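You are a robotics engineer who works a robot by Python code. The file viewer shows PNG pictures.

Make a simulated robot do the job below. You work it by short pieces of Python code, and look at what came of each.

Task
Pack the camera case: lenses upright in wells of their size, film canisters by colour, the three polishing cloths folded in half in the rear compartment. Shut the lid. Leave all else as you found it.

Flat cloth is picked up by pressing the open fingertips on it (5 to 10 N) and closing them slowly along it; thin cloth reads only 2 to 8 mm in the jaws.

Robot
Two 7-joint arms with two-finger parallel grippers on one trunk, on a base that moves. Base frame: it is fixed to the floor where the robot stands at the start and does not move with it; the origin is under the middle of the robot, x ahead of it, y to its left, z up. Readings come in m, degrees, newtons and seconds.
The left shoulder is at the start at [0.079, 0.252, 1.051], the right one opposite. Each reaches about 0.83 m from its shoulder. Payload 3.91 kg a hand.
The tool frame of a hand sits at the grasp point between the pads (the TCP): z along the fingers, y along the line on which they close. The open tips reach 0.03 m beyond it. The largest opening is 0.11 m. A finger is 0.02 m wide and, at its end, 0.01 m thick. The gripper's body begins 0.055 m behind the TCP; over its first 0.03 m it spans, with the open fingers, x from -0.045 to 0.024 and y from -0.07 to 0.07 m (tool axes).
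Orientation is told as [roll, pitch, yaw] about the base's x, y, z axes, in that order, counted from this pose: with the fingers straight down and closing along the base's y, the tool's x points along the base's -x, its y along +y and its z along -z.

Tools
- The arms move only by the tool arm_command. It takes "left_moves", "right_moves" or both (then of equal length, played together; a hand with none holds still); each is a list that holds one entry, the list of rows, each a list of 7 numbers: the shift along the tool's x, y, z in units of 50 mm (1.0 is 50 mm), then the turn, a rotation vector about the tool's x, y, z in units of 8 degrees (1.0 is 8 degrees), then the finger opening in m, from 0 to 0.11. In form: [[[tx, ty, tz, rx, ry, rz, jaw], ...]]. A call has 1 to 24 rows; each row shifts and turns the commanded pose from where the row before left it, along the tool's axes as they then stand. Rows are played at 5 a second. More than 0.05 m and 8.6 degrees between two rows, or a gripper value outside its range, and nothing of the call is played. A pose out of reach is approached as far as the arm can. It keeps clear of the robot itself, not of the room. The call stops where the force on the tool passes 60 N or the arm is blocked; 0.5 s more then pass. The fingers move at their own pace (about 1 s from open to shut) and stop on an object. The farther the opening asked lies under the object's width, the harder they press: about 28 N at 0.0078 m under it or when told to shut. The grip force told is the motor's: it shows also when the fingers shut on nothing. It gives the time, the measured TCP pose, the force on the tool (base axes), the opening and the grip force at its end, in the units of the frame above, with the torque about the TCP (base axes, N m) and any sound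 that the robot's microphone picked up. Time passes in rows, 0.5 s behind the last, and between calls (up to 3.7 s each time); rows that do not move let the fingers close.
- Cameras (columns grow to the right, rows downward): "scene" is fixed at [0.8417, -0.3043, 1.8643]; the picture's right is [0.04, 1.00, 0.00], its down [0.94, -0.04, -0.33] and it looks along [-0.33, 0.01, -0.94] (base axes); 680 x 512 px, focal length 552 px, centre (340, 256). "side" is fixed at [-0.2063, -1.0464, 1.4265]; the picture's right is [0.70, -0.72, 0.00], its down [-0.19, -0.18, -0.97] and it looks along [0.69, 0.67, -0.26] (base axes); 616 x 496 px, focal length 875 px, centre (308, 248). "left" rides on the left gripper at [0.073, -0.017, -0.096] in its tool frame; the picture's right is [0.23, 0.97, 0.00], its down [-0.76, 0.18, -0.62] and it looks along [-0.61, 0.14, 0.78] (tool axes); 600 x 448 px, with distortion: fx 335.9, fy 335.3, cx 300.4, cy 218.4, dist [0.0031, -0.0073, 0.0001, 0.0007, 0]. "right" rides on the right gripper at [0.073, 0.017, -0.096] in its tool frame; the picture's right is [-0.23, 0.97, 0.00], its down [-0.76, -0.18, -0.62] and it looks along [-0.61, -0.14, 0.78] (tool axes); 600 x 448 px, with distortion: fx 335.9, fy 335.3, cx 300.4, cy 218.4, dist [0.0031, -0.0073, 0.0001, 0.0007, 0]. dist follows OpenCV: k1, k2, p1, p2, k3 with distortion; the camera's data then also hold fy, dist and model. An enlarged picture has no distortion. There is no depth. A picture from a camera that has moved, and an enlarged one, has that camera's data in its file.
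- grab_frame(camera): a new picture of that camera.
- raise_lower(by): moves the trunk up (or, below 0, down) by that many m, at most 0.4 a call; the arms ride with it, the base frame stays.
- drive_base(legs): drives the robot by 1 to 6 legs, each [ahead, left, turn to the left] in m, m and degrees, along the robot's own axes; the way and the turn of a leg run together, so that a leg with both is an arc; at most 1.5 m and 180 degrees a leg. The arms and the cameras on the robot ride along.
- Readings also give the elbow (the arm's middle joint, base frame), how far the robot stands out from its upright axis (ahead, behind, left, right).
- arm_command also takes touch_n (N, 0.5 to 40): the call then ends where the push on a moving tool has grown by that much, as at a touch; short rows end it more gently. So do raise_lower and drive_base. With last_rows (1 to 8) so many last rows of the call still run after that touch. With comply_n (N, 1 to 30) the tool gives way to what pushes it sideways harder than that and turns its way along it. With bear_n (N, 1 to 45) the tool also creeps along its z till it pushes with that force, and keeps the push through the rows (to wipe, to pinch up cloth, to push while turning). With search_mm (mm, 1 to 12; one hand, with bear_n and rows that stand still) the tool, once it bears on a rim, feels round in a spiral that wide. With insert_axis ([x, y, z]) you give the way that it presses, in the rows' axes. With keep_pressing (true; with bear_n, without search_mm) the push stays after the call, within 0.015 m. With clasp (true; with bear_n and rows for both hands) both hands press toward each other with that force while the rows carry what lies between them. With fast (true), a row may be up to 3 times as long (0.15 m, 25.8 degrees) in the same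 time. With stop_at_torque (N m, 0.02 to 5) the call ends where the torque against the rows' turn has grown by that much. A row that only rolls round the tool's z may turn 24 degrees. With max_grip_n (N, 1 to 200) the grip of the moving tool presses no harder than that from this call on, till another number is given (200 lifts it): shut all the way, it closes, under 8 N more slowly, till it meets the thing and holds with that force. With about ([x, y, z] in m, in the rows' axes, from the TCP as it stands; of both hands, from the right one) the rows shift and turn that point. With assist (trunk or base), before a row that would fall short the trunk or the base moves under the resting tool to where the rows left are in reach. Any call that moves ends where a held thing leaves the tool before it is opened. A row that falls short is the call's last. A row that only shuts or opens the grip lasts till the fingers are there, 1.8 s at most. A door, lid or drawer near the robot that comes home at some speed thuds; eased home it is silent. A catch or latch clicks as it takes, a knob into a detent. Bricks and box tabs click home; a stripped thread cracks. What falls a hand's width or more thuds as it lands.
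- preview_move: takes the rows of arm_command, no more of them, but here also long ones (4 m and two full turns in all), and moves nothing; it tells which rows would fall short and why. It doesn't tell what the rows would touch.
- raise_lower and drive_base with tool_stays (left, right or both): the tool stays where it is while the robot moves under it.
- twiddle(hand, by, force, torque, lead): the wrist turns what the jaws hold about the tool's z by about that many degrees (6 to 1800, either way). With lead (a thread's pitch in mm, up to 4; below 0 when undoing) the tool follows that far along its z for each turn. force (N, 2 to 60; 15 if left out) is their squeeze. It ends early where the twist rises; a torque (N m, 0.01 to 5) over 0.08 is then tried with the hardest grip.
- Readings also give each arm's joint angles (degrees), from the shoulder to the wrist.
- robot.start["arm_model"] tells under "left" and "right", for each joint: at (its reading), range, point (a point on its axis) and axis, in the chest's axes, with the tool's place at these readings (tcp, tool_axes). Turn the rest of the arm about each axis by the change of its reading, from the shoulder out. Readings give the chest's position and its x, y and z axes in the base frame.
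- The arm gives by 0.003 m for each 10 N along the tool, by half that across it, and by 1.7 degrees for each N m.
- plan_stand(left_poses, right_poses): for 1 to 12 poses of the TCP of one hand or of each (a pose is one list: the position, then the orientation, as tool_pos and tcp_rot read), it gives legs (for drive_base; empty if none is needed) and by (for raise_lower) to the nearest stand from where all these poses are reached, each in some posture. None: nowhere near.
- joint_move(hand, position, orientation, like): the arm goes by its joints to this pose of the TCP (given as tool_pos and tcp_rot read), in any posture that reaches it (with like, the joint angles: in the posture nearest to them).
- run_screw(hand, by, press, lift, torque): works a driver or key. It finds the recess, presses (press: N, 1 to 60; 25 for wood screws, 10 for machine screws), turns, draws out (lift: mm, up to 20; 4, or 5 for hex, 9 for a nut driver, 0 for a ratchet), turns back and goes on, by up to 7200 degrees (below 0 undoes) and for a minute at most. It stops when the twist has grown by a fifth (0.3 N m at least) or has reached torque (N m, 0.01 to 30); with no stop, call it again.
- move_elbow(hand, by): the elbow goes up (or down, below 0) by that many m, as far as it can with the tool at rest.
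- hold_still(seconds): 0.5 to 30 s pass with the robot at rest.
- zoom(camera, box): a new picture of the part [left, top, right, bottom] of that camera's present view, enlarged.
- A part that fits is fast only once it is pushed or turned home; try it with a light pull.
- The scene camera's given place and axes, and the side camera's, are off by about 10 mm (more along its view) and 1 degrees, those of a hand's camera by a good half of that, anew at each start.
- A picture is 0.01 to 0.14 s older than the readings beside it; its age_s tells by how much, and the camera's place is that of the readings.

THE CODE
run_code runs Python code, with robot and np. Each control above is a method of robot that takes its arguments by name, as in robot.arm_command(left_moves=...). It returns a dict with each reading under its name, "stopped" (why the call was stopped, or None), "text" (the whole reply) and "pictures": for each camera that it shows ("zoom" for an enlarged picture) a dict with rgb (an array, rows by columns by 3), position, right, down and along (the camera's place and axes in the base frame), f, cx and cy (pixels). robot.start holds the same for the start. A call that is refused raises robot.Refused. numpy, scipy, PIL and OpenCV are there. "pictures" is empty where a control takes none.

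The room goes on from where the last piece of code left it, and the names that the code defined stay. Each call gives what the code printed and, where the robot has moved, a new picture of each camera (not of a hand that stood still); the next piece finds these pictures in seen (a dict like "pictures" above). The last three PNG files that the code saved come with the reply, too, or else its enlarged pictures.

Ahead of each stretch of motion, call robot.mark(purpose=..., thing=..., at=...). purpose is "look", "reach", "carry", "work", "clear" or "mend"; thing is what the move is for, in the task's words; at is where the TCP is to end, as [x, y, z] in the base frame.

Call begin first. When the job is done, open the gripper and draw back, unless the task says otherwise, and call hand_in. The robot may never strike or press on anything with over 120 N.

Request:
begin()

```text
The code runs in /workdir/runs/start0.
time_s: 0.0
left_tool_pos: [0.3609, -0.0501, 1.2132]
left_tcp_rot: [0.3, -0.1, -0.2]
left_force: [0.0, 0.0, 0.0]
left_moment: [0.0, 0.0, 0.0]
left_finger_gap: 0.11
left_gripper_force: 0.0
left_joint angles: [163.7, 0.8, -75.0, 75.4, 128.4, -111.5, 87.5]
left_elbow: [0.3261, 0.2269, 1.274]
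right_tool_pos: [0.2781, -0.3277, 1.1886]
right_tcp_rot: [0.2, 0.4, 0.3]
right_force: [0.0, 0.0, 0.0]
right_moment: [0.0, 0.0, 0.0]
right_finger_gap: 0.11
right_gripper_force: 0.0
right_joint angles: [51.9, 134.8, 22.0, 115.7, -30.4, 102.3, -146.3]
right_elbow: [0.0258, -0.48, 1.289]
trunk travel left (down, up): [-0.313, 0.201]
robot x, y, heading: [0.0026, -0.0029, 0.0]
stands out: [0.42, 0.31, 0.31, 0.56]
chest position: [0.0621, -0.0001, 1.0619]
chest axes: [[0.8394, 0.0, -0.5435], [0.0, 1.0, 0.0], [0.5435, 0.0, 0.8394]]
at 0 s; pictures: scene, right, left, side
```

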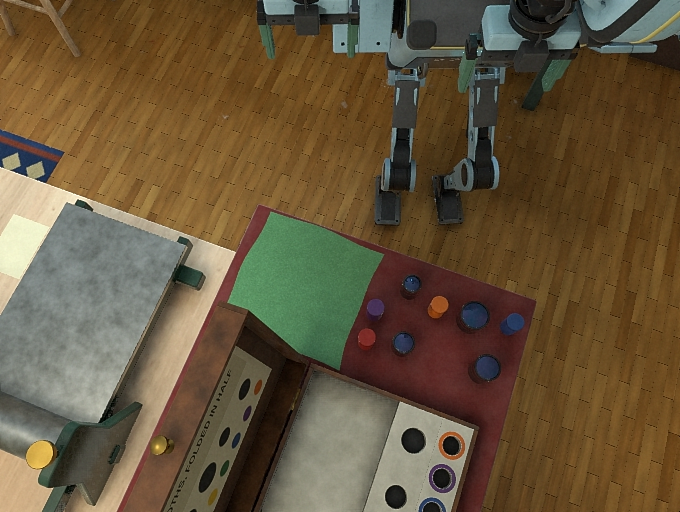

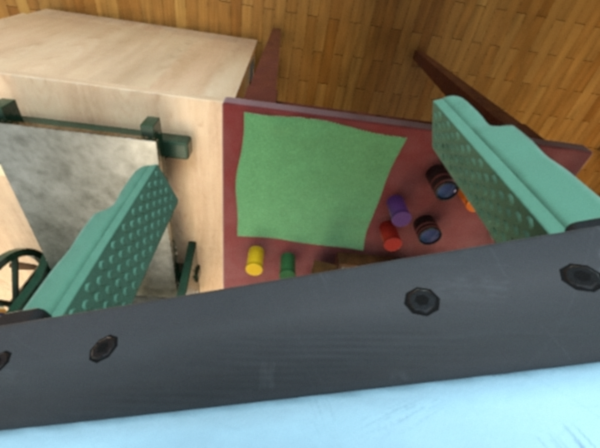

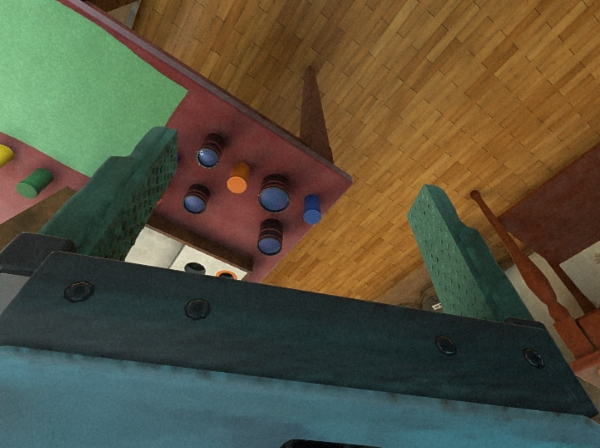

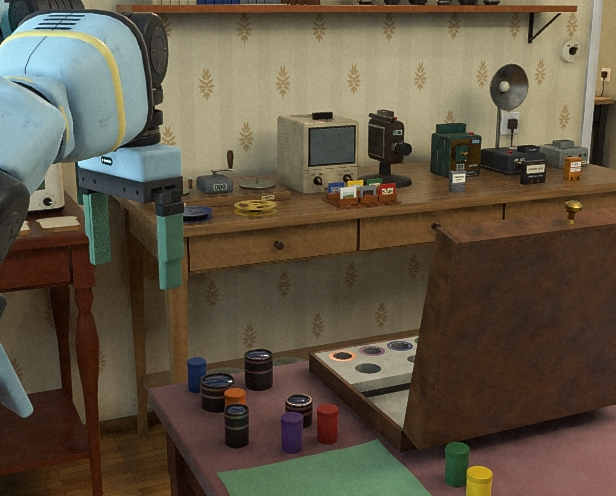

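```python
import numpy as np, cv2
from PIL import Image
print(robot.start.keys())
for k,v in robot.start['pictures'].items():
    print(k,{a:(b if a!='rgb' else b.shape) for a,b in v.items()})
print(robot.start['arm_model'])
def save(p,name):
    Image.fromarray(p['rgb'] if isinstance(p,dict) else p).save(name)
z1=robot.zoom(camera='scene',box=[340,250,560,415]); save(z1['pictures']['zoom'],'z1.png')
z2=robot.zoom(camera='scene',box=[130,290,420,512]); save(z2['pictures']['zoom'],'z2.png')
z3=robot.zoom(camera='scene',box=[340,390,500,512]); save(z3['pictures']['zoom'],'z3.png')
print(z1['text'])
print({a:(b if a!='rgb' else b.shape) for a,b in z1['pictures']['zoom'].items()})
```

```text
dict_keys(['stopped', 'text', 'time_s', 'left_tool_pos', 'left_tcp_rot', 'left_force', 'left_moment', 'left_finger_gap', 'left_gripper_force', 'left_joint angles', 'left_elbow', 'right_tool_pos', 'right_tcp_rot', 'right_force', 'right_moment', 'right_finger_gap', 'right_gripper_force', 'right_joint angles', 'right_elbow', 'trunk travel left (down, up)', 'robot x, y, heading', 'stands out', 'chest position', 'chest axes', 'pictures', 'arm_model'])
scene {'position': array([ 0.8417, -0.3043,  1.8643]), 'right': array([0.0377, 0.9993, 0.    ]), 'down': array([ 0.9439, -0.0356, -0.3284]), 'along': array([-0.3282,  0.0124, -0.9445]), 'f': 552.3, 'cx': 340.0, 'cy': 256.0, 'age_s': 0.034, 'rgb': (512, 680, 3)}
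right {'position': array([ 0.2068, -0.3123,  1.2851]), 'right': array([0.2219, 0.975 , 0.002 ]), 'down': array([ 0.7682, -0.1761,  0.6156]), 'along': array([ 0.6006, -0.1351, -0.7881]), 'f': 335.9, 'cx': 300.4, 'cy': 218.4, 'fy': 335.3, 'dist': array([ 0.0031, -0.0073,  0.0001,  0.0007,  0.    ]), 'model': 'radial', 'age_s': 0.022, 'rgb': (448, 600, 3)}
left {'position': array([ 0.2883, -0.067 ,  1.3096]), 'right': array([-0.2243,  0.9745,  0.0048]), 'down': array([0.7615, 0.1722, 0.6249]), 'along': array([ 0.6081,  0.1438, -0.7807]), 'f': 335.9, 'cx': 300.4, 'cy': 218.4, 'fy': 335.3, 'dist': array([ 0.0031, -0.0073,  0.0001,  0.0007,  0.    ]), 'model': 'radial', 'age_s': 0.03, 'rgb': (448, 600, 3)}
side {'position': array([-0.2063, -1.0464,  1.4265]), 'right': array([ 0.6955, -0.7185,  0.    ]), 'down': array([-0.1855, -0.1796, -0.9661]), 'along': array([ 0.6941,  0.6719, -0.2582]), 'f': 874.9, 'cx': 308.0, 'cy': 248.0, 'age_s': 0.034, 'rgb': (496, 616, 3)}
{'left': {'at': [163.71, 0.75, -74.99, 75.36, 128.37, -111.53, 87.48], 'range': [[-66.0, 170.0], [-23.0, 147.0], [-147.0, 147.0], [2.0, 144.0], [-164.0, 164.0], [-115.0, 115.0], [-172.0, 172.0]], 'point': [[0.02, 0.182, 0.0], [0.02, 0.252, 0.0], [0.048, 0.2533, 0.0958], [0.106, 0.2274, 0.322], [0.0997, 0.1436, 0.3811], [0.065, -0.051, 0.4489], [0.0949, -0.0507, 0.4028]], 'axis': [[0.0, -1.0, 0.0], [-0.9599, 0.0, 0.2805], [-0.2805, -0.0131, -0.9598], [0.9281, -0.2589, -0.2677], [0.1661, 0.9312, -0.3246], [-0.8374, -0.0406, -0.5451], [-0.5453, -0.0047, 0.8382]], 'slides': [False, False, False, False, False, False, False], 'tcp': [0.1686, -0.0501, 0.2896], 'tool_axes': [[-0.8382, 0.0034, -0.5453], [0.0003, 1.0, 0.0058], [0.5453, 0.0047, -0.8382]]}, 'right': {'at': [51.88, 134.81, 21.96, 115.69, -30.36, 102.29, -146.32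], 'range': [[-66.0, 170.0], [-23.0, 147.0], [-147.0, 147.0], [2.0, 144.0], [-164.0, 164.0], [-115.0, 115.0], [-172.0, 172.0]], 'point': [[0.02, -0.182, 0.0], [0.02, -0.252, 0.0], [-0.0354, -0.3228, 0.0434], [-0.1536, -0.4802, 0.1716], [-0.108, -0.4424, 0.2556], [0.0107, -0.3285, 0.3844], [0.0402, -0.3283, 0.338]], 'axis': [[0.0, -1.0, 0.0], [-0.6173, 0.0, -0.7867], [-0.5545, -0.7094, 0.4351], [-0.7485, 0.6537, 0.112], [0.5683, 0.545, 0.6165], [-0.473, 0.8294, -0.2973], [0.5369, 0.0038, -0.8436]], 'slides': [False, False, False, False, False, False, False], 'tcp': [0.1127, -0.3278, 0.2241], 'tool_axes': [[-0.8436, -0.0049, -0.5369], [-0.0062, 1.0, 0.0006], [0.5369, 0.0038, -0.8436]]}}
3.09 times; it has an f, cx and cy of its own
{'position': array([ 0.8417, -0.3043,  1.8643]), 'right': array([0.0377, 0.9993, 0.    ]), 'down': array([ 0.9439, -0.0356, -0.3284]), 'along': array([-0.3282,  0.0124, -0.9445]), 'f': 1707.0, 'cx': 0.0, 'cy': 19.5, 'age_s': 0.034, 'rgb': (512, 680, 3)}
at 0 s; pictures: z1.png, z2.png, z3.png
```

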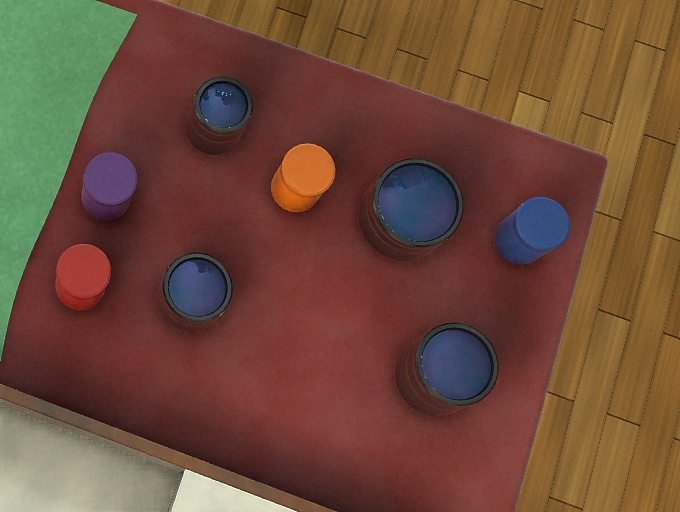

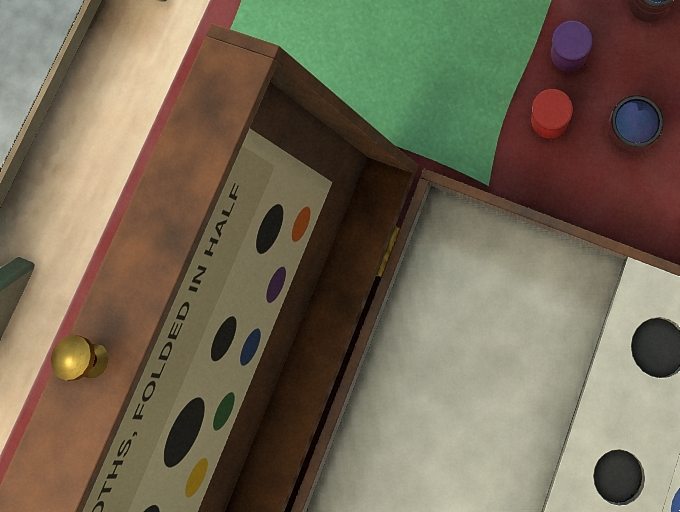

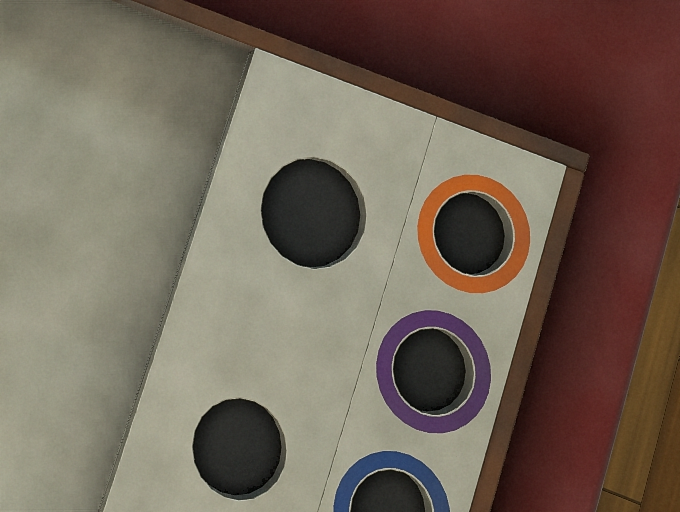

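```python
z1=robot.zoom(camera='side',box=[130,300,400,496]); save(z1['pictures']['zoom'],'z1.png')
z2=robot.zoom(camera='side',box=[300,190,616,496]); save(z2['pictures']['zoom'],'z2.png')
z3=robot.zoom(camera='right',box=[200,80,480,300]); save(z3['pictures']['zoom'],'z3.png')
```

```text
at 0 s; pictures: z1.png, z2.png, z3.png
```

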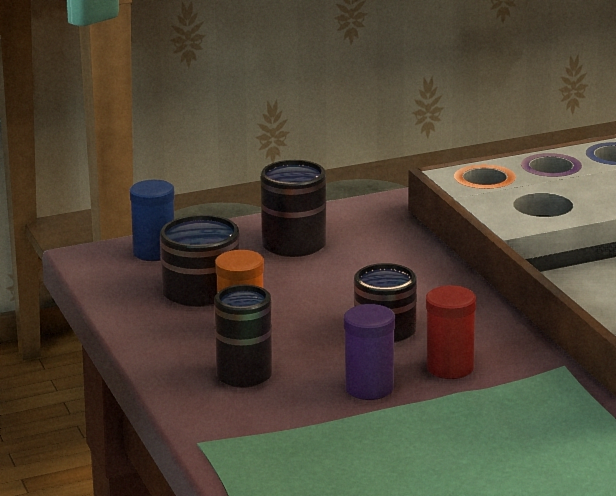

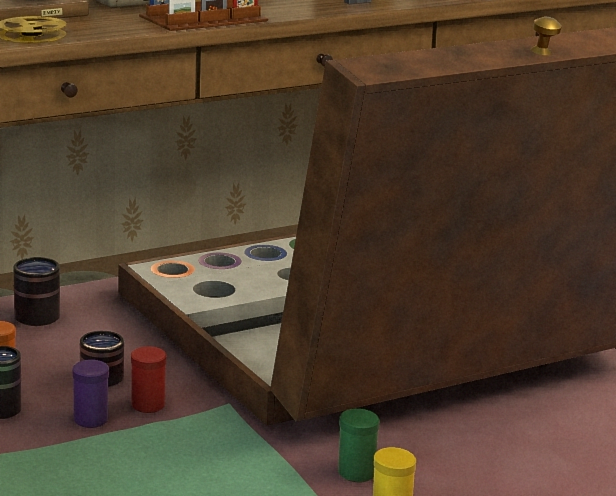

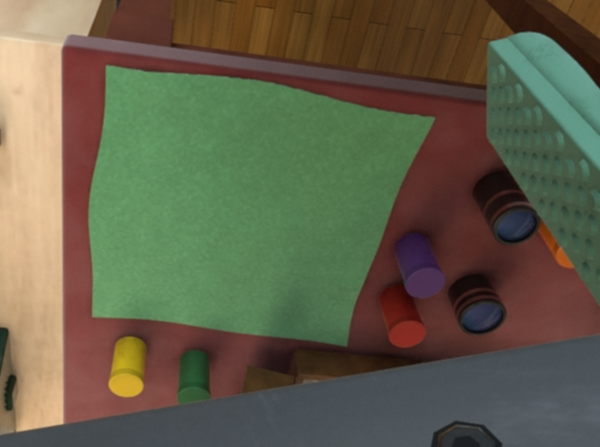

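```python
z1=robot.zoom(camera='scene',box=[210,190,410,380]); save(z1['pictures']['zoom'],'z1.png')
z2=robot.zoom(camera='side',box=[200,410,440,496]); save(z2['pictures']['zoom'],'z2.png')
z3=robot.zoom(camera='left',box=[0,0,380,300]); save(z3['pictures']['zoom'],'z3.png')
```

```text
at 0 s; pictures: z1.png, z2.png, z3.png
```

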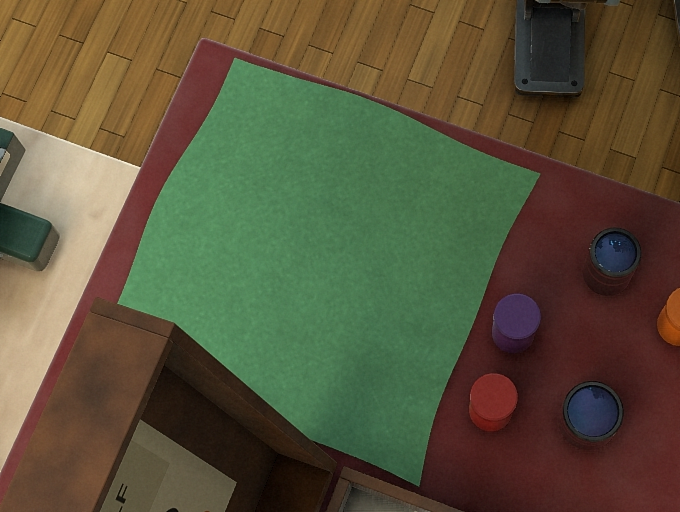

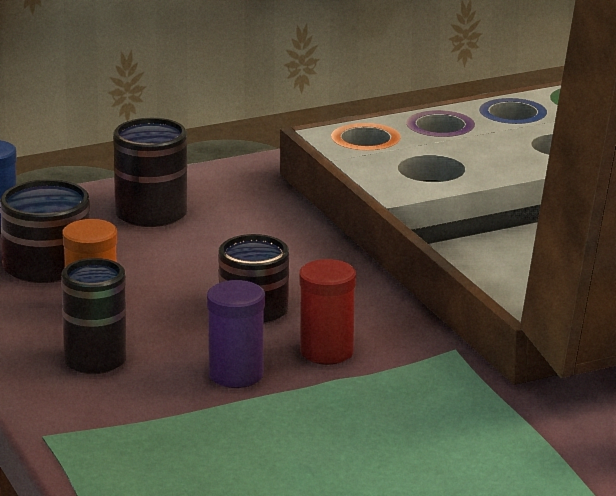

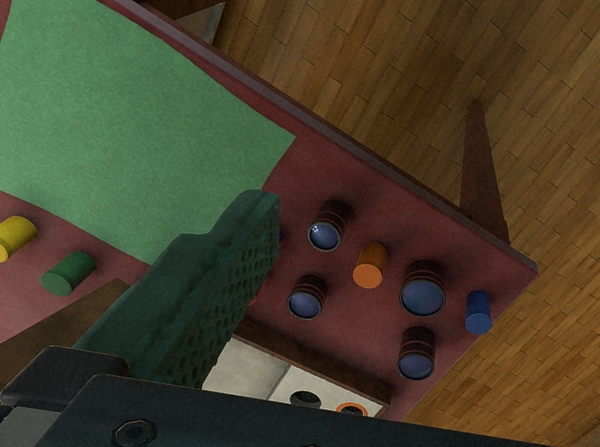

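```python
from scipy.spatial.transform import Rotation as Rot
from scipy.optimize import least_squares
np.set_printoptions(precision=4,suppress=True,linewidth=160)
def ray(p,u,v):
    x=(u-p['cx'])/p['f']; y=(v-p['cy'])/p.get('fy',p['f'])
    if 'dist' in p and p['dist'] is not None:
        K=np.array([[p['f'],0,p['cx']],[0,p.get('fy',p['f']),p['cy']],[0,0,1]])
        x,y=cv2.undistortPoints(np.array([[[u,v]]],float),K,np.array(p['dist']))[0,0]
    d=p['right']*x+p['down']*y+p['along']
    return np.array(p['position']),d/np.linalg.norm(d)
def onz(p,u,v,z):
    o,d=ray(p,u,v); return o+d*(z-o[2])/d[2]
def proj(p,X):
    X=np.array(X)-p['position']
    z=X@p['along']; x=X@p['right']/z; y=X@p['down']/z
    if 'dist' in p and p['dist'] is not None:
        k1,k2,p1,p2,k3=p['dist']; r2=x*x+y*y; s=1+k1*r2+k2*r2*r2
        x,y=x*s+2*p1*x*y+p2*(r2+2*x*x), y*s+p1*(r2+2*y*y)+2*p2*x*y
    return np.stack([x*p['f']+p['cx'],y*p.get('fy',p['f'])+p['cy']],-1)
def tri(obs):
    A=np.zeros((3,3));b=np.zeros(3);rs=[]
    for p,u,v in obs:
        o,d=ray(p,u,v);M=np.eye(3)-np.outer(d,d);A+=M;b+=M@o;rs.append((o,M))
    X=np.linalg.solve(A,b)
    return X,[round(float(np.linalg.norm(M@(X-o))),4) for o,M in rs]
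S=robot.start['pictures']
Zs=robot.zoom(camera='scene',box=[340,250,560,415])['pictures']['zoom']
Zd=robot.zoom(camera='side',box=[130,300,400,496])['pictures']['zoom']
Zl=robot.zoom(camera='left',box=[0,0,380,300])['pictures']['zoom']
Zr=robot.zoom(camera='right',box=[200,80,480,300])['pictures']['zoom']
obs={
'blue':[(Zs,541,224),(Zd,152,188),(Zl,479,321)],
'orange':[(Zs,309,169),(Zd,239,260),(Zl,368,275)],
'purple':[(Zs,110,178),(Zd,369,316),(Zr,425,282)],
'red':[(Zs,83,270),(Zd,451,296),(Zr,407,331)],
'L1':[(Zs,223,104),(Zd,243,296),(Zl,324,235),(Zr,516,223)],
'L2':[(Zs,198,287),(Zd,385,276),(Zl,305,305),(Zr,482,315)],
'L3':[(Zs,418,203),(Zd,200,230),(Zl,423,296)],
'L4':[(Zs,457,364),(Zd,293,172),(Zl,416,366)],
'tablecorner':[(Zs,607,157),(Zd,44,252),(Zl,538,267)],
'clothcorner':[(Zs,137,14),(Zd,197,443),(Zl,296,135),(Zr,435,117)],
}
for k,o in obs.items():
    print(k,*tri(o), '| scene+side',tri(o[:2])[0])
```

```text
blue [0.6334 0.0297 0.8648] [0.0041, 0.0075, 0.009] | scene+side [0.6361 0.0242 0.8719]
orange [ 0.5974 -0.1042  0.8635] [0.0046, 0.0076, 0.0091] | scene+side [ 0.5987 -0.1109  0.8707]
purple [ 0.5928 -0.2275  0.857 ] [0.0029, 0.0157, 0.0173] | scene+side [ 0.6001 -0.2308  0.8701]
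red [ 0.6481 -0.2457  0.8557] [0.0033, 0.0176, 0.0194] | scene+side [ 0.655  -0.25    0.8713]
L1 [ 0.5517 -0.153   0.859 ] [0.0035, 0.0172, 0.0078, 0.0196] | scene+side [ 0.558  -0.1601  0.8748]
L2 [ 0.6605 -0.1729  0.8408] [0.0052, 0.0189, 0.0078, 0.0206] | scene+side [ 0.6651 -0.1815  0.8597]
L3 [ 0.6177 -0.0402  0.8581] [0.0039, 0.0083, 0.0097] | scene+side [ 0.6202 -0.0463  0.8658]
L4 [ 0.7156 -0.031   0.8695] [0.0047, 0.0088, 0.0102] | scene+side [ 0.717  -0.038   0.8786]
tablecorner [0.58   0.0923 0.8125] [0.0031, 0.0073, 0.0092] | scene+side [0.5842 0.0891 0.8183]
clothcorner [ 0.4749 -0.1974  0.8066] [0.0032, 0.0144, 0.0103, 0.0179] | scene+side [ 0.4802 -0.2036  0.8198]
at 0 s; pictures: 012_zoom.png, 013_zoom.png, 014_zoom.png
```

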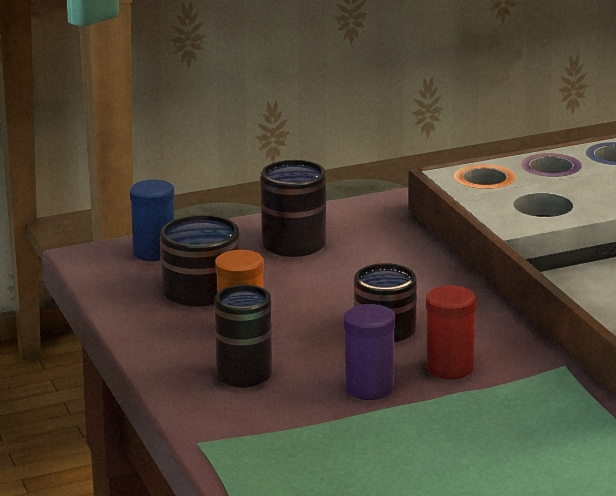

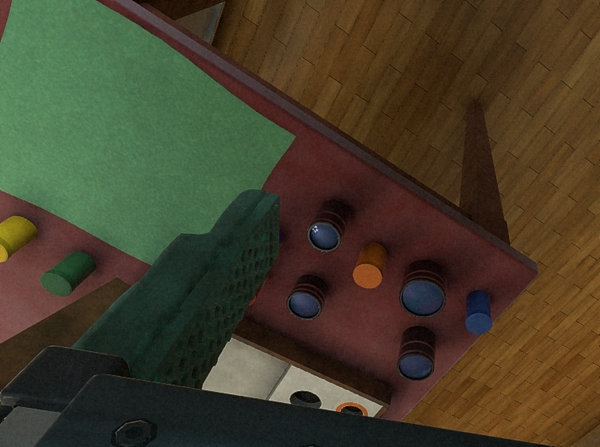

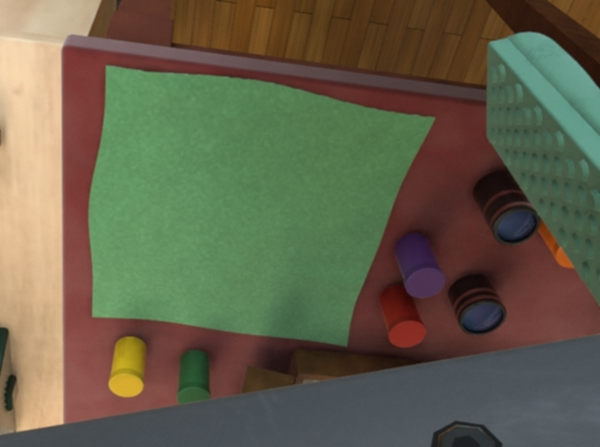

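```python
sc=S['scene'];sd=S['side'];L=S['left'];R=S['right']
for n,(u,v) in {'tc_r':(260,205),'tc_l':(536,299),'front':(487,512),'back':(117,512),'cl1':(271,211),'cl2':(384,255),'cl3':(341,370),'cl4':(229,303)}.items():
    print(n,onz(sc,u,v,0.815))
for n,(u,v) in {'case fr':(479,427),'case rr':(310,363),'case front2':(452,512),'rear2':(261,512),'orange':(451,445),'purple':(442,477),'w1':(413,440),'w2':(396,495)}.items():
    print(n,onz(sc,u,v,0.85))
print('side floor')
for n,(u,v) in {'deskleg back':(141,432),'deskleg front':(181,470),'red leg':(95,500),'wall':(110,425)}.items():
    print(n,onz(sd,u,v,0.0))
for z in (0.75,0.85,0.9):
  print(z,[onz(sd,u,v,z) for u,v in [(155,226),(616,183),(90,238),(75,205)]])
print('left cam')
for n,(u,v) in {'tleg':(310,68),'redleg':(475,193),'x':(437,305)}.items():
    print(n,onz(L,u,v,0.0))
print('scene')
for n,(u,v) in {'redleg':(632,52),'r2':(680,66),'footL':(447,222),'footR':(387,224),'stool':(76,54),'rug':(63,151)}.items():
    print(n,onz(sc,u,v,0.0))
z1=robot.zoom(camera='left',box=[380,100,600,400]); save(z1['pictures']['zoom'],'z1.png')
z2=robot.zoom(camera='side',box=[0,150,300,496]); save(z2['pictures']['zoom'],'z2.png')
z3=robot.zoom(camera='scene',box=[340,0,680,256]); save(z3['pictures']['zoom'],'z3.png')
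```

```text
tc_r [ 0.3587 -0.4524  0.815 ]
tc_l [0.5807 0.0897 0.815 ]
front [ 0.9559 -0.0538  0.815 ]
back [ 0.9317 -0.6943  0.815 ]
cl1 [ 0.3731 -0.4295  0.815 ]
cl2 [ 0.4783 -0.2019  0.815 ]
cl3 [ 0.7035 -0.2972  0.815 ]
cl4 [ 0.5661 -0.5109  0.815 ]
case fr [ 0.816  -0.0591  0.85  ]
case rr [ 0.6934 -0.3534  0.85  ]
case front2 [ 0.9499 -0.1207  0.85  ]
rear2 [ 0.9378 -0.4403  0.85  ]
orange [ 0.844  -0.1113  0.85  ]
purple [ 0.8949 -0.1321  0.85  ]
w1 [ 0.8333 -0.1767  0.85  ]
w2 [ 0.9202 -0.2125  0.85  ]
side floor
deskleg back [1.4086 1.3382 0.    ]
deskleg front [1.3413 1.0242 0.    ]
red leg [1.047  1.0678 0.    ]
wall [1.3633 1.4634 0.    ]
0.75 [array([1.4629, 1.2733, 0.75  ]), array([3.251 , 0.5223, 0.75  ]), array([1.225 , 1.2883, 0.75  ]), array([1.4567, 1.7534, 0.75  ])]
0.85 [array([1.2161, 0.9304, 0.85  ]), array([2.7399, 0.2905, 0.85  ]), array([1.0134, 0.9432, 0.85  ]), array([1.2109, 1.3395, 0.85  ])]
0.9 [array([1.0928, 0.759 , 0.9   ]), array([2.4844, 0.1745, 0.9   ]), array([0.9076, 0.7706, 0.9   ]), array([1.088 , 1.1326, 0.9   ])]
left cam
tleg [0.6096 0.0494 0.    ]
redleg [0.9768 0.9429 0.    ]
x [1.8014 1.1715 0.    ]
scene
redleg [-0.646   0.9501  0.    ]
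r2 [-0.5701  1.1302  0.    ]
footL [0.0772 0.1156 0.    ]
footR [ 0.0769 -0.1039 -0.    ]
stool [-0.722 -1.327  0.   ]
rug [-0.2712 -1.3231  0.    ]
at 0 s; pictures: z1.png, z2.png, z3.png
```

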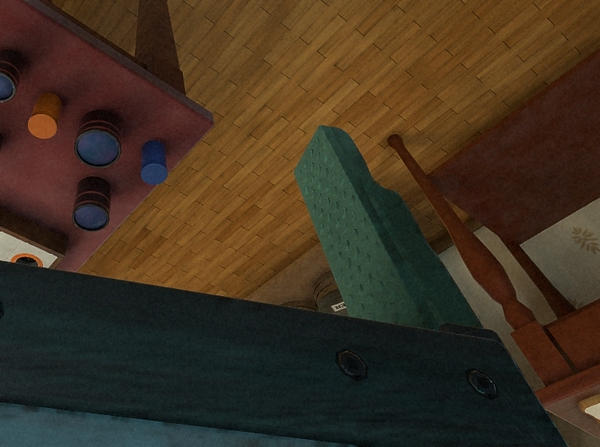

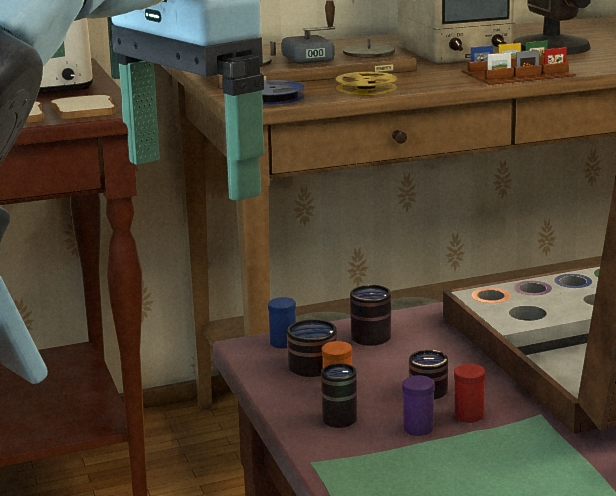

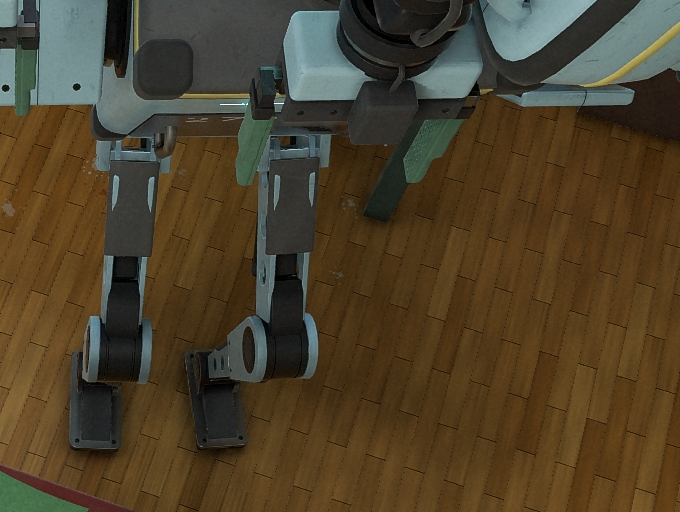

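```python
O=np.array([0.5807,0.0897,0]); th=np.radians(-22.0)
A_=np.array([np.cos(th),np.sin(th),0]); B_=np.array([np.sin(th),-np.cos(th),0])
def ab(X): X=np.array(X)-O; return np.array([X@A_,X@B_,X[2]])
def W(a,b,z): return O+a*A_+b*B_+np.array([0,0,z])
Zd2=robot.zoom(camera='side',box=[300,190,616,496])['pictures']['zoom']
Zs2=robot.zoom(camera='scene',box=[130,290,420,512])['pictures']['zoom']
obs2={
'green':[(Zd2,359,418),(Zl,57,284),(Zr,194,393)],
'yellow':[(Zd2,395,458),(Zr,127,382)],
'knob':[(Zd2,547,22),(Zs2,72,358)],
'lid outer':[(Zd2,362,86),(Zs2,212,26)],
'lid inner':[(Zd2,328,61),(Zs2,278,46)],
'case rr':[(Zd2,272,391),(Zs2,423,169)],
'case fr':[(Zd2,118,264),(sc,479,427)],
'orangewell':[(Zd2,172,269),(sc,451.5,445)],
'purplewell':[(Zd2,220,260),(sc,442,477.5)],
'w1':[(Zd2,214,289),(sc,413.7,440.5)],
'cl3':[(Zd2,231,404),(Zs2,489,185),(Zr,347,346)],
}
for k,o in {**obs,**obs2}.items():
    X,e=tri(o);X2,e2=tri(o[:2]); print(k,ab(X),e,ab(X2),e2)
for u,v in [(106,66),(435,117),(347,346),(93,316),(66,44)]:
    print(ab(onz(Zr,u,v,0.812)))
```

```text
blue [0.0713 0.0359 0.8648] [0.0041, 0.0075, 0.009] [0.0759 0.04   0.8719] [0.001, 0.001]
orange [0.0881 0.1736 0.8635] [0.0046, 0.0076, 0.0091] [0.0918 0.1792 0.8707] [0.0009, 0.0009]
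purple [0.13   0.2896 0.857 ] [0.0029, 0.0157, 0.0173] [0.1381 0.2899 0.8701] [0.0019, 0.0019]
red [0.1881 0.2858 0.8557] [0.0033, 0.0176, 0.0194] [0.1962 0.2871 0.8713] [0.0019, 0.0019]
L1 [0.0641 0.2359 0.859 ] [0.0035, 0.0172, 0.0078, 0.0196] [0.0726 0.2401 0.8748] [0.0016, 0.0016]
L2 [0.1724 0.2136 0.8408] [0.0052, 0.0189, 0.0078, 0.0206] [0.1799 0.2198 0.8597] [0.0013, 0.0013]
L3 [0.0829 0.1066 0.8581] [0.0039, 0.0083, 0.0097] [0.0875 0.1113 0.8658] [0.0002, 0.0002]
L4 [0.1703 0.0614 0.8695] [0.0047, 0.0088, 0.0102] [0.1742 0.0673 0.8786] [0.0004, 0.0004]
tablecorner [-0.0016 -0.0021  0.8125] [0.0031, 0.0073, 0.0092] [ 0.0035 -0.0007  0.8183] [0.0004, 0.0004]
clothcorner [0.0094 0.3058 0.8066] [0.0032, 0.0144, 0.0103, 0.0179] [0.0167 0.3096 0.8198] [0.0026, 0.0026]
green [0.3035 0.4519 0.8451] [0.0194, 0.0056, 0.018] [0.3102 0.447  0.8504] [0.0108, 0.0108]
yellow [0.2891 0.5235 0.8528] [0.0161, 0.0161] [0.2891 0.5235 0.8528] [0.0161, 0.0161]
knob [0.4605 0.4683 1.1878] [0.0032, 0.0032] [0.4605 0.4683 1.1878] [0.0032, 0.0032]
lid outer [0.2759 0.4814 1.1582] [0.005, 0.005] [0.2759 0.4814 1.1582] [0.005, 0.005]
lid inner [0.2745 0.4382 1.1681] [0.0036, 0.0036] [0.2745 0.4382 1.1681] [0.0036, 0.0036]
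case rr [0.2746 0.3683 0.8562] [0.0042, 0.0042] [0.2746 0.3683 0.8562] [0.0042, 0.0042]
case fr [0.274  0.0511 0.8583] [0.001, 0.001] [0.274  0.0511 0.8583] [0.001, 0.001]
orangewell [0.3194 0.0884 0.859 ] [0.0004, 0.0004] [0.3194 0.0884 0.859 ] [0.0004, 0.0004]
purplewell [0.3755 0.0897 0.8608] [0.0002, 0.0002] [0.3755 0.0897 0.8608] [0.0002, 0.0002]
w1 [0.3352 0.1521 0.8582] [0.0005, 0.0005] [0.3352 0.1521 0.8582] [0.0005, 0.0005]
cl3 [0.2571 0.3142 0.8061] [0.0173, 0.0023, 0.0186] [0.2638 0.3165 0.8215] [0.0033, 0.0033]
[-0.0092  0.5633  0.812 ]
[-0.0093  0.32    0.812 ]
[0.227  0.3209 0.812 ]
[0.2271 0.5616 0.812 ]
[-0.0204  0.5915  0.812 ]
at 0 s; pictures: 018_zoom.png, 019_zoom.png
```

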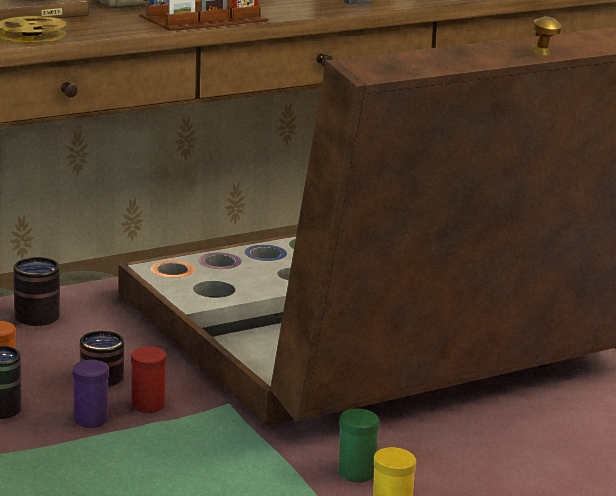

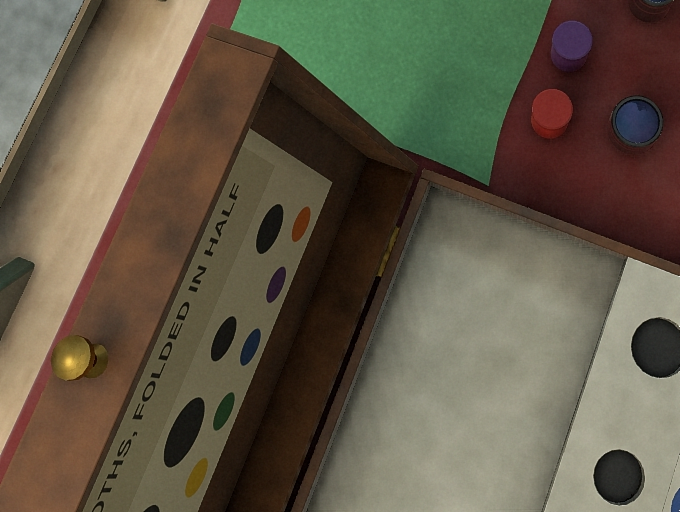

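```python
R0=np.diag([-1.,1,-1])
def Rrpy(r): return Rot.from_euler('xyz',r,degrees=True).as_matrix()@R0
def rpy(Rm): return Rot.from_matrix(Rm@R0.T).as_euler('xyz',degrees=True)
AM=robot.start['arm_model']
def fk(hand,q):
    m=AM[hand]; Rm=np.eye(3); t=np.zeros(3); pts=[]
    for i in range(7):
        p=np.array(m['point'][i]); ax=np.array(m['axis'][i]); ax=ax/np.linalg.norm(ax)
        pts.append(Rm@p+t)
        Ri=Rot.from_rotvec(ax*np.radians(q[i]-m['at'][i])).as_matrix()
        t=Rm@(p-Ri@p)+t; Rm=Rm@Ri
    return Rm@np.array(m['tcp'])+t, Rm@np.array(m['tool_axes']).T, np.array(pts)
st=robot.start
Cp=np.array(st['chest position']); Cr=np.array(st['chest axes']).T
for h in ('left','right'):
    p,Rm,pts=fk(h,AM[h]['at']); print(h,Cr@p+Cp, rpy(Cr@Rm)); print(pts@Cr.T+Cp)
def Rab(yaw=0,tilt=0,side=0):
    # yaw: heading of hand's forward (-x tool) direction, degrees from +a (ccw seen from above); tilt: fingers lean forward
    return Rot.from_euler('z',np.degrees(th)+yaw,degrees=True).as_matrix()@Rot.from_euler('y',-tilt,degrees=True).as_matrix()@Rot.from_euler('x',side,degrees=True).as_matrix()@R0
def pl(p,Rm): return [float(x) for x in list(p)+list(rpy(Rm))]
r=robot.plan_stand(left_poses=[pl(W(0.6,0.09,0.89),Rab(0)),pl(W(0.585,0.152,0.89),Rab(0)),pl(W(0.07,0.04,0.88),Rab(0)),pl(W(0.13,0.29,0.88),Rab(0))])
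print(r['text'])
print(onz(sc,430,65,0.9),onz(sc,430,65,0.8),onz(sc,400,190,0.4),onz(sc,400,190,0.3))
```

```text
left [ 0.361  -0.0502  1.2134] [ 0.2697 -0.1235 -0.1952]
[[ 0.0789  0.1819  1.051 ]
 [ 0.0789  0.2519  1.051 ]
 [ 0.1545  0.2532  1.1162]
 [ 0.3261  0.2273  1.2746]
 [ 0.3529  0.1435  1.3276]
 [ 0.3606 -0.0511  1.4034]
 [ 0.3607 -0.0508  1.3484]]
right [ 0.2785 -0.3279  1.1888] [0.2209 0.4477 0.281 ]
[[ 0.0789 -0.1821  1.051 ]
 [ 0.0789 -0.2521  1.051 ]
 [ 0.056  -0.3229  1.1176]
 [ 0.0264 -0.4803  1.2894]
 [ 0.1104 -0.4425  1.3351]
 [ 0.28   -0.3286  1.3787]
 [ 0.2795 -0.3284  1.3238]]
legs: [[1.125, 0.15, 0.0], [0.0, 0.0, 90.0]]
by: 0.2
[ 0.0891 -0.0866  0.9   ] [ 0.0111 -0.0641  0.8   ] [ 0.135  -0.1018  0.4   ] [ 0.0867 -0.0879  0.3   ]
at 0 s; pictures: scene, side
```

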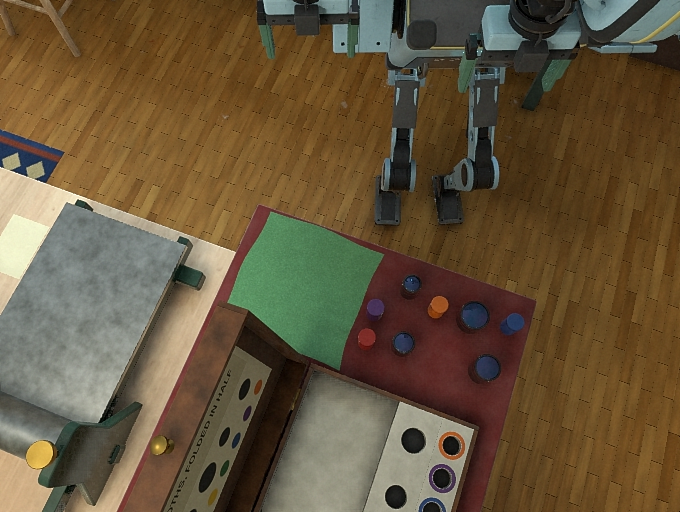

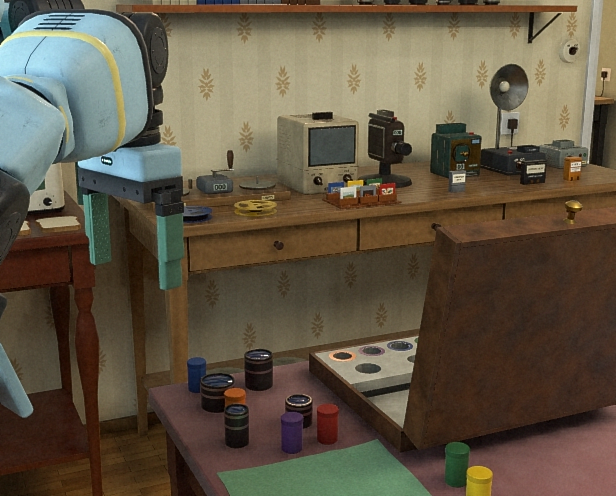

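```python
def twist_to(cur,goal):
    # cur, goal: x,y,heading(deg). constant-twist leg
    h=np.radians(cur[2]); d=np.array(goal[:2])-np.array(cur[:2])
    d=np.array([[np.cos(h),np.sin(h)],[-np.sin(h),np.cos(h)]])@d
    t=np.radians((goal[2]-cur[2]+180)%360-180)
    if abs(t)<1e-6: return [float(d[0]),float(d[1]),0.0]
    V=np.array([[np.sin(t),-(1-np.cos(t))],[1-np.cos(t),np.sin(t)]])/t
    v=np.linalg.solve(V,d); return [float(v[0]),float(v[1]),float(np.degrees(t))]
def integ(cur,leg,s=1.0):
    t=np.radians(leg[2])*s; v=np.array(leg[:2])*s
    V=np.array([[np.sin(t),-(1-np.cos(t))],[1-np.cos(t),np.sin(t)]])/t if abs(t)>1e-9 else np.eye(2)
    h=np.radians(cur[2]); d=np.array([[np.cos(h),-np.sin(h)],[np.sin(h),np.cos(h)]])@V@v
    return np.array([cur[0]+d[0],cur[1]+d[1],cur[2]+np.degrees(t)])
F=W(0.42,-0.30,0); Fg=[F[0],F[1],-112.0]
cur=robot.start['robot x, y, heading']
leg=twist_to(cur,Fg); print(leg)
for s in np.linspace(0,1,9):
    q=integ(cur,leg,s); print(q,ab([q[0],q[1],0])[:2],np.linalg.norm(ab([q[0],q[1],0])[:2]))
robot.mark(purpose='reach',thing='front of the camera case',at=[float(x) for x in W(0.09,-0.02,1.19)])
l1=[x*0.25 for x in leg]
r=robot.drive_base(legs=[l1]); print(r['text']); print('expected',integ(cur,l1))
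last=r
```

```text
[0.5033342086097711, 1.196174871229795, -112.0]
[ 0.0026 -0.0029  0.    ] [-0.5013  0.3024] 0.5854693587199931
[  0.0831   0.1375 -14.    ] [-0.4793  0.1421] 0.4999200773678688
[  0.1951   0.2542 -28.    ] [-0.4191 -0.0081] 0.41922825597783014
[  0.3321   0.3404 -42.    ] [-0.3244 -0.1393] 0.3530967417663253
[  0.4858   0.3909 -56.    ] [-0.2008 -0.2437] 0.315799480532897
[  0.6472   0.4027 -70.    ] [-0.0556 -0.3151] 0.3199850988072156
[  0.8066   0.3751 -84.    ] [ 0.1026 -0.3493] 0.36400915999338734
[  0.9547   0.3097 -98.    ] [ 0.2643 -0.3441] 0.4339089822078573
[   1.0825    0.2105 -112.    ] [ 0.42 -0.3 ] 0.5161395160225577
time_s: 4.2
left_tool_pos: [0.4871, 0.044, 1.2137]
left_tcp_rot: [0.2, -0.2, -28.1]
left_force: [0.1, -0.1, -0.4]
left_moment: [0.01, 0.01, 0.0]
left_finger_gap: 0.11
left_gripper_force: 0.0
left_joint angles: [160.1, -0.3, -69.8, 75.4, 124.4, -114.7, 90.1]
left_elbow: [0.5931, 0.2949, 1.261]
right_tool_pos: [0.2836, -0.1624, 1.1886]
right_tcp_rot: [0.2, 0.4, -27.7]
right_force: [0.1, -0.2, 0.0]
right_moment: [0.03, 0.01, 0.0]
right_finger_gap: 0.11
right_gripper_force: 0.1
right_joint angles: [51.8, 134.8, 21.9, 115.8, -30.4, 102.2, -146.3]
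right_elbow: [-0.0112, -0.179, 1.29]
trunk travel left (down, up): [-0.314, 0.201]
robot x, y, heading: [0.1881, 0.2567, -28.3]
stands out: [0.42, 0.31, 0.31, 0.56]
chest position: [0.2461, 0.2284, 1.0625]
chest axes: [[0.7416, -0.3938, -0.543], [0.4689, 0.8833, -0.0002], [0.4797, -0.2545, 0.8397]]
expected [  0.1951   0.2542 -28.    ]
at 4 s; pictures: scene, right, left, side
```

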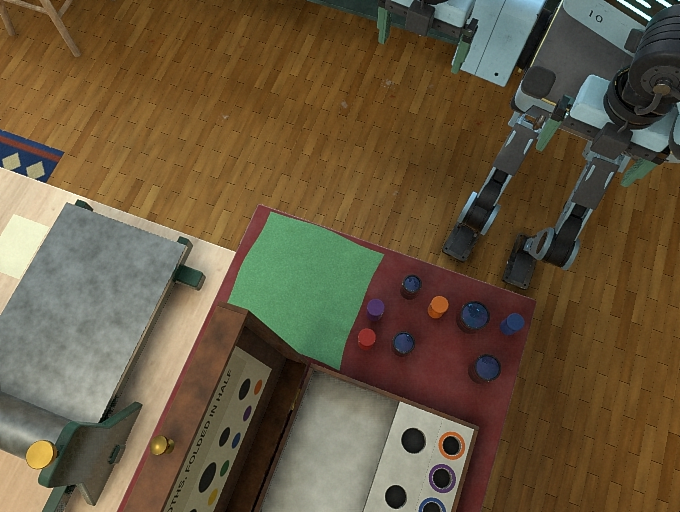

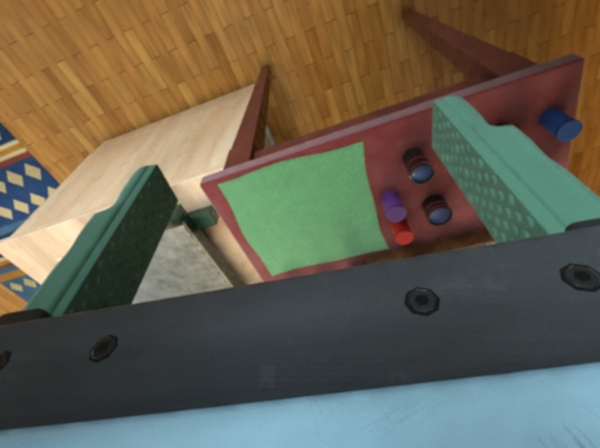

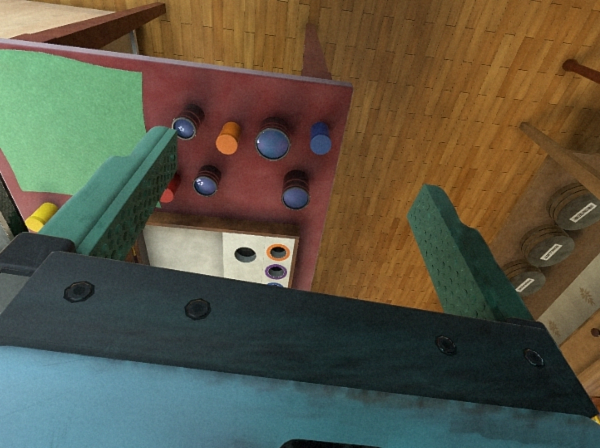

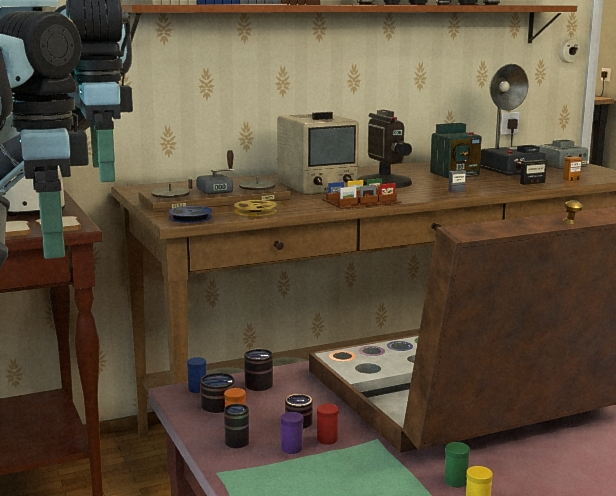

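```python
views={}
def keep(name,cam,box,r=None):
    z=robot.zoom(camera=cam,box=box); p=dict(z['pictures']['zoom']); p['cam']=cam
    rr=r or last
    if cam in('left','right'):
        p['tp']=np.array(rr[cam+'_tool_pos']); p['tR']=Rrpy(rr[cam+'_tcp_rot'])
    views[name]=p; return p
keep('l1','left',[150,60,390,290]); keep('r1','right',[190,40,600,290])
cur=last['robot x, y, heading']; leg=twist_to(cur,Fg); print(leg)
r=robot.drive_base(legs=[leg]); print(r['text']); last=r
q=r['robot x, y, heading']; print(ab([q[0],q[1],0]))
```

```text
[0.3800396751603645, 0.9038282466748149, -83.7]
time_s: 12.7
left_tool_pos: [0.8886, -0.1078, 1.2135]
left_tcp_rot: [0.2, -0.2, -113.3]
left_force: [-0.1, 0.0, -0.5]
left_moment: [0.0, -0.01, -0.01]
left_finger_gap: 0.11
left_gripper_force: 0.0
left_joint angles: [160.1, -0.3, -69.8, 75.4, 124.4, -114.7, 90.1]
left_elbow: [1.1481, -0.1928, 1.2608]
right_tool_pos: [0.6657, 0.0774, 1.1886]
right_tcp_rot: [0.2, 0.4, -112.9]
right_force: [-0.2, -0.1, -0.3]
right_moment: [0.01, -0.03, 0.0]
right_finger_gap: 0.11
right_gripper_force: 0.1
right_joint angles: [51.8, 134.8, 21.9, 115.8, -30.4, 102.2, -146.3]
right_elbow: [0.6249, 0.37, 1.2901]
trunk travel left (down, up): [-0.314, 0.201]
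robot x, y, heading: [1.0759, 0.2018, -113.3]
stands out: [0.42, 0.31, 0.31, 0.56]
chest position: [1.0523, 0.1478, 1.0625]
chest axes: [[-0.3303, -0.7721, -0.543], [0.9194, -0.3932, -0.0002], [-0.2134, -0.4993, 0.8397]]
cut short: leg 1
[ 0.4171 -0.2894  0.    ]
at 13 s; pictures: scene, right, left, side, 024_zoom.png, 025_zoom.png
```

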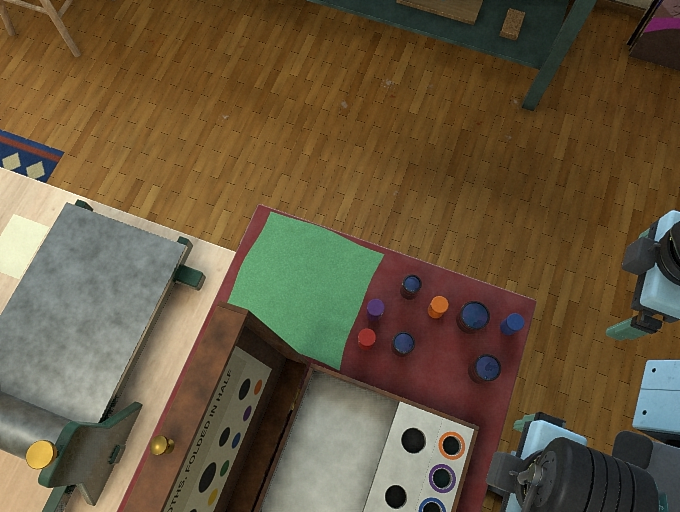

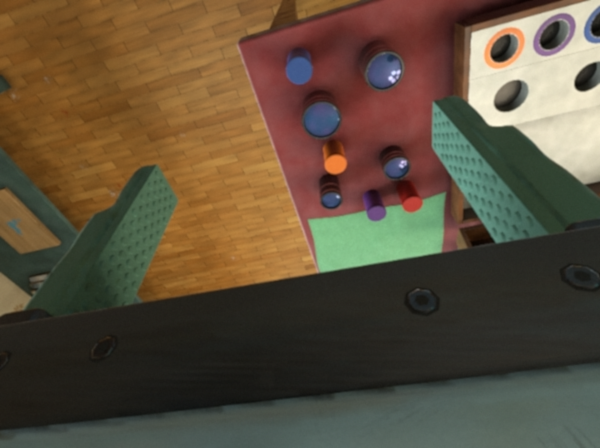

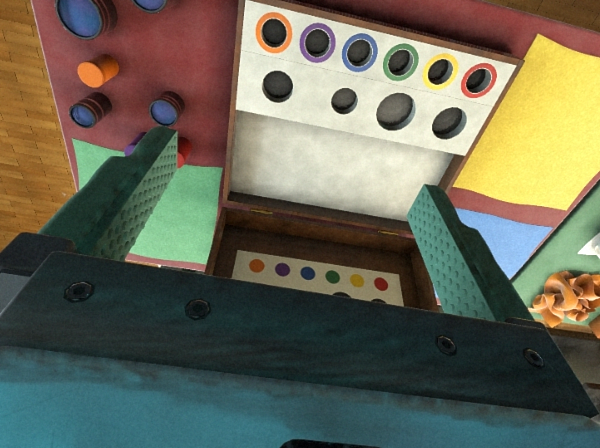

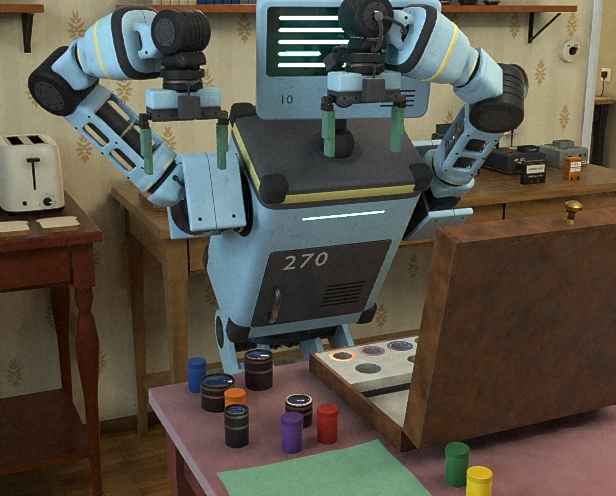

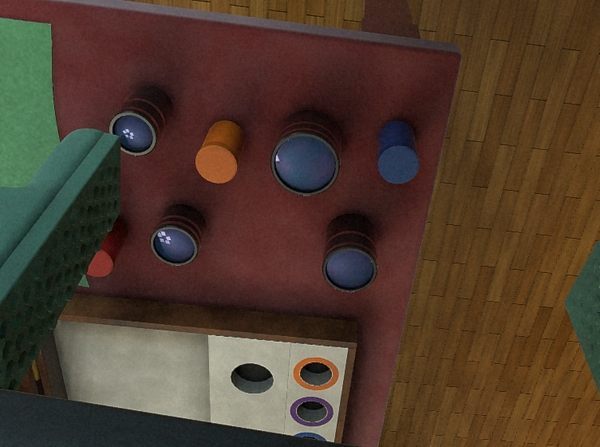

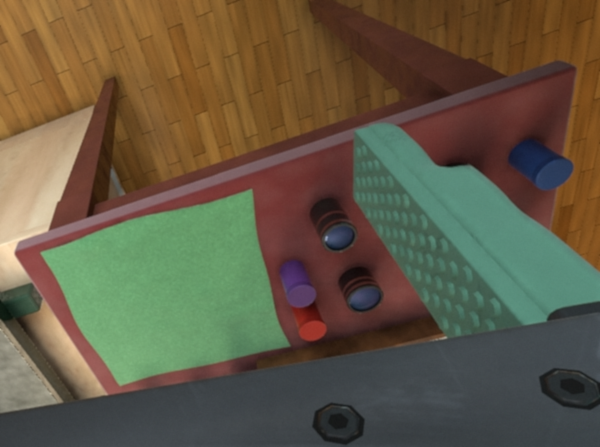

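```python
save(keep('l2a','left',[230,0,390,120]),'z1.png')
save(keep('l2b','left',[360,20,530,150]),'z2.png')
save(keep('r2a','right',[230,20,470,230]),'z3.png')
keep('l2c','left',[30,0,210,135]); keep('r2b','right',[440,0,600,120]); keep('l2d','left',[400,0,600,330]);
keep('sA','scene',[390,265,540,390]); keep('sB','scene',[350,285,430,365]); keep('sC','scene',[370,400,490,512]);
keep('dA','side',[170,335,350,470]); keep('dB','side',[300,320,440,400]); keep('dC','side',[390,410,530,496]);
views['l2']=dict(last['pictures']['left']); views['r2']=dict(last['pictures']['right'])
for k,v in views.items(): print(k,v['rgb'].shape,v['f'],v['cx'],v['cy'])
```

```text
Traceback (most recent call last):
  File "code10", line 8, in <module>
    views['l2']=dict(last['pictures']['left']); views['r2']=dict(last['pictures']['right'])
                     ~~~~~~~~~~~~~~~~^^^^^^^^
KeyError: 'left'
at 13 s; pictures: z1.png, z2.png, z3.png
```

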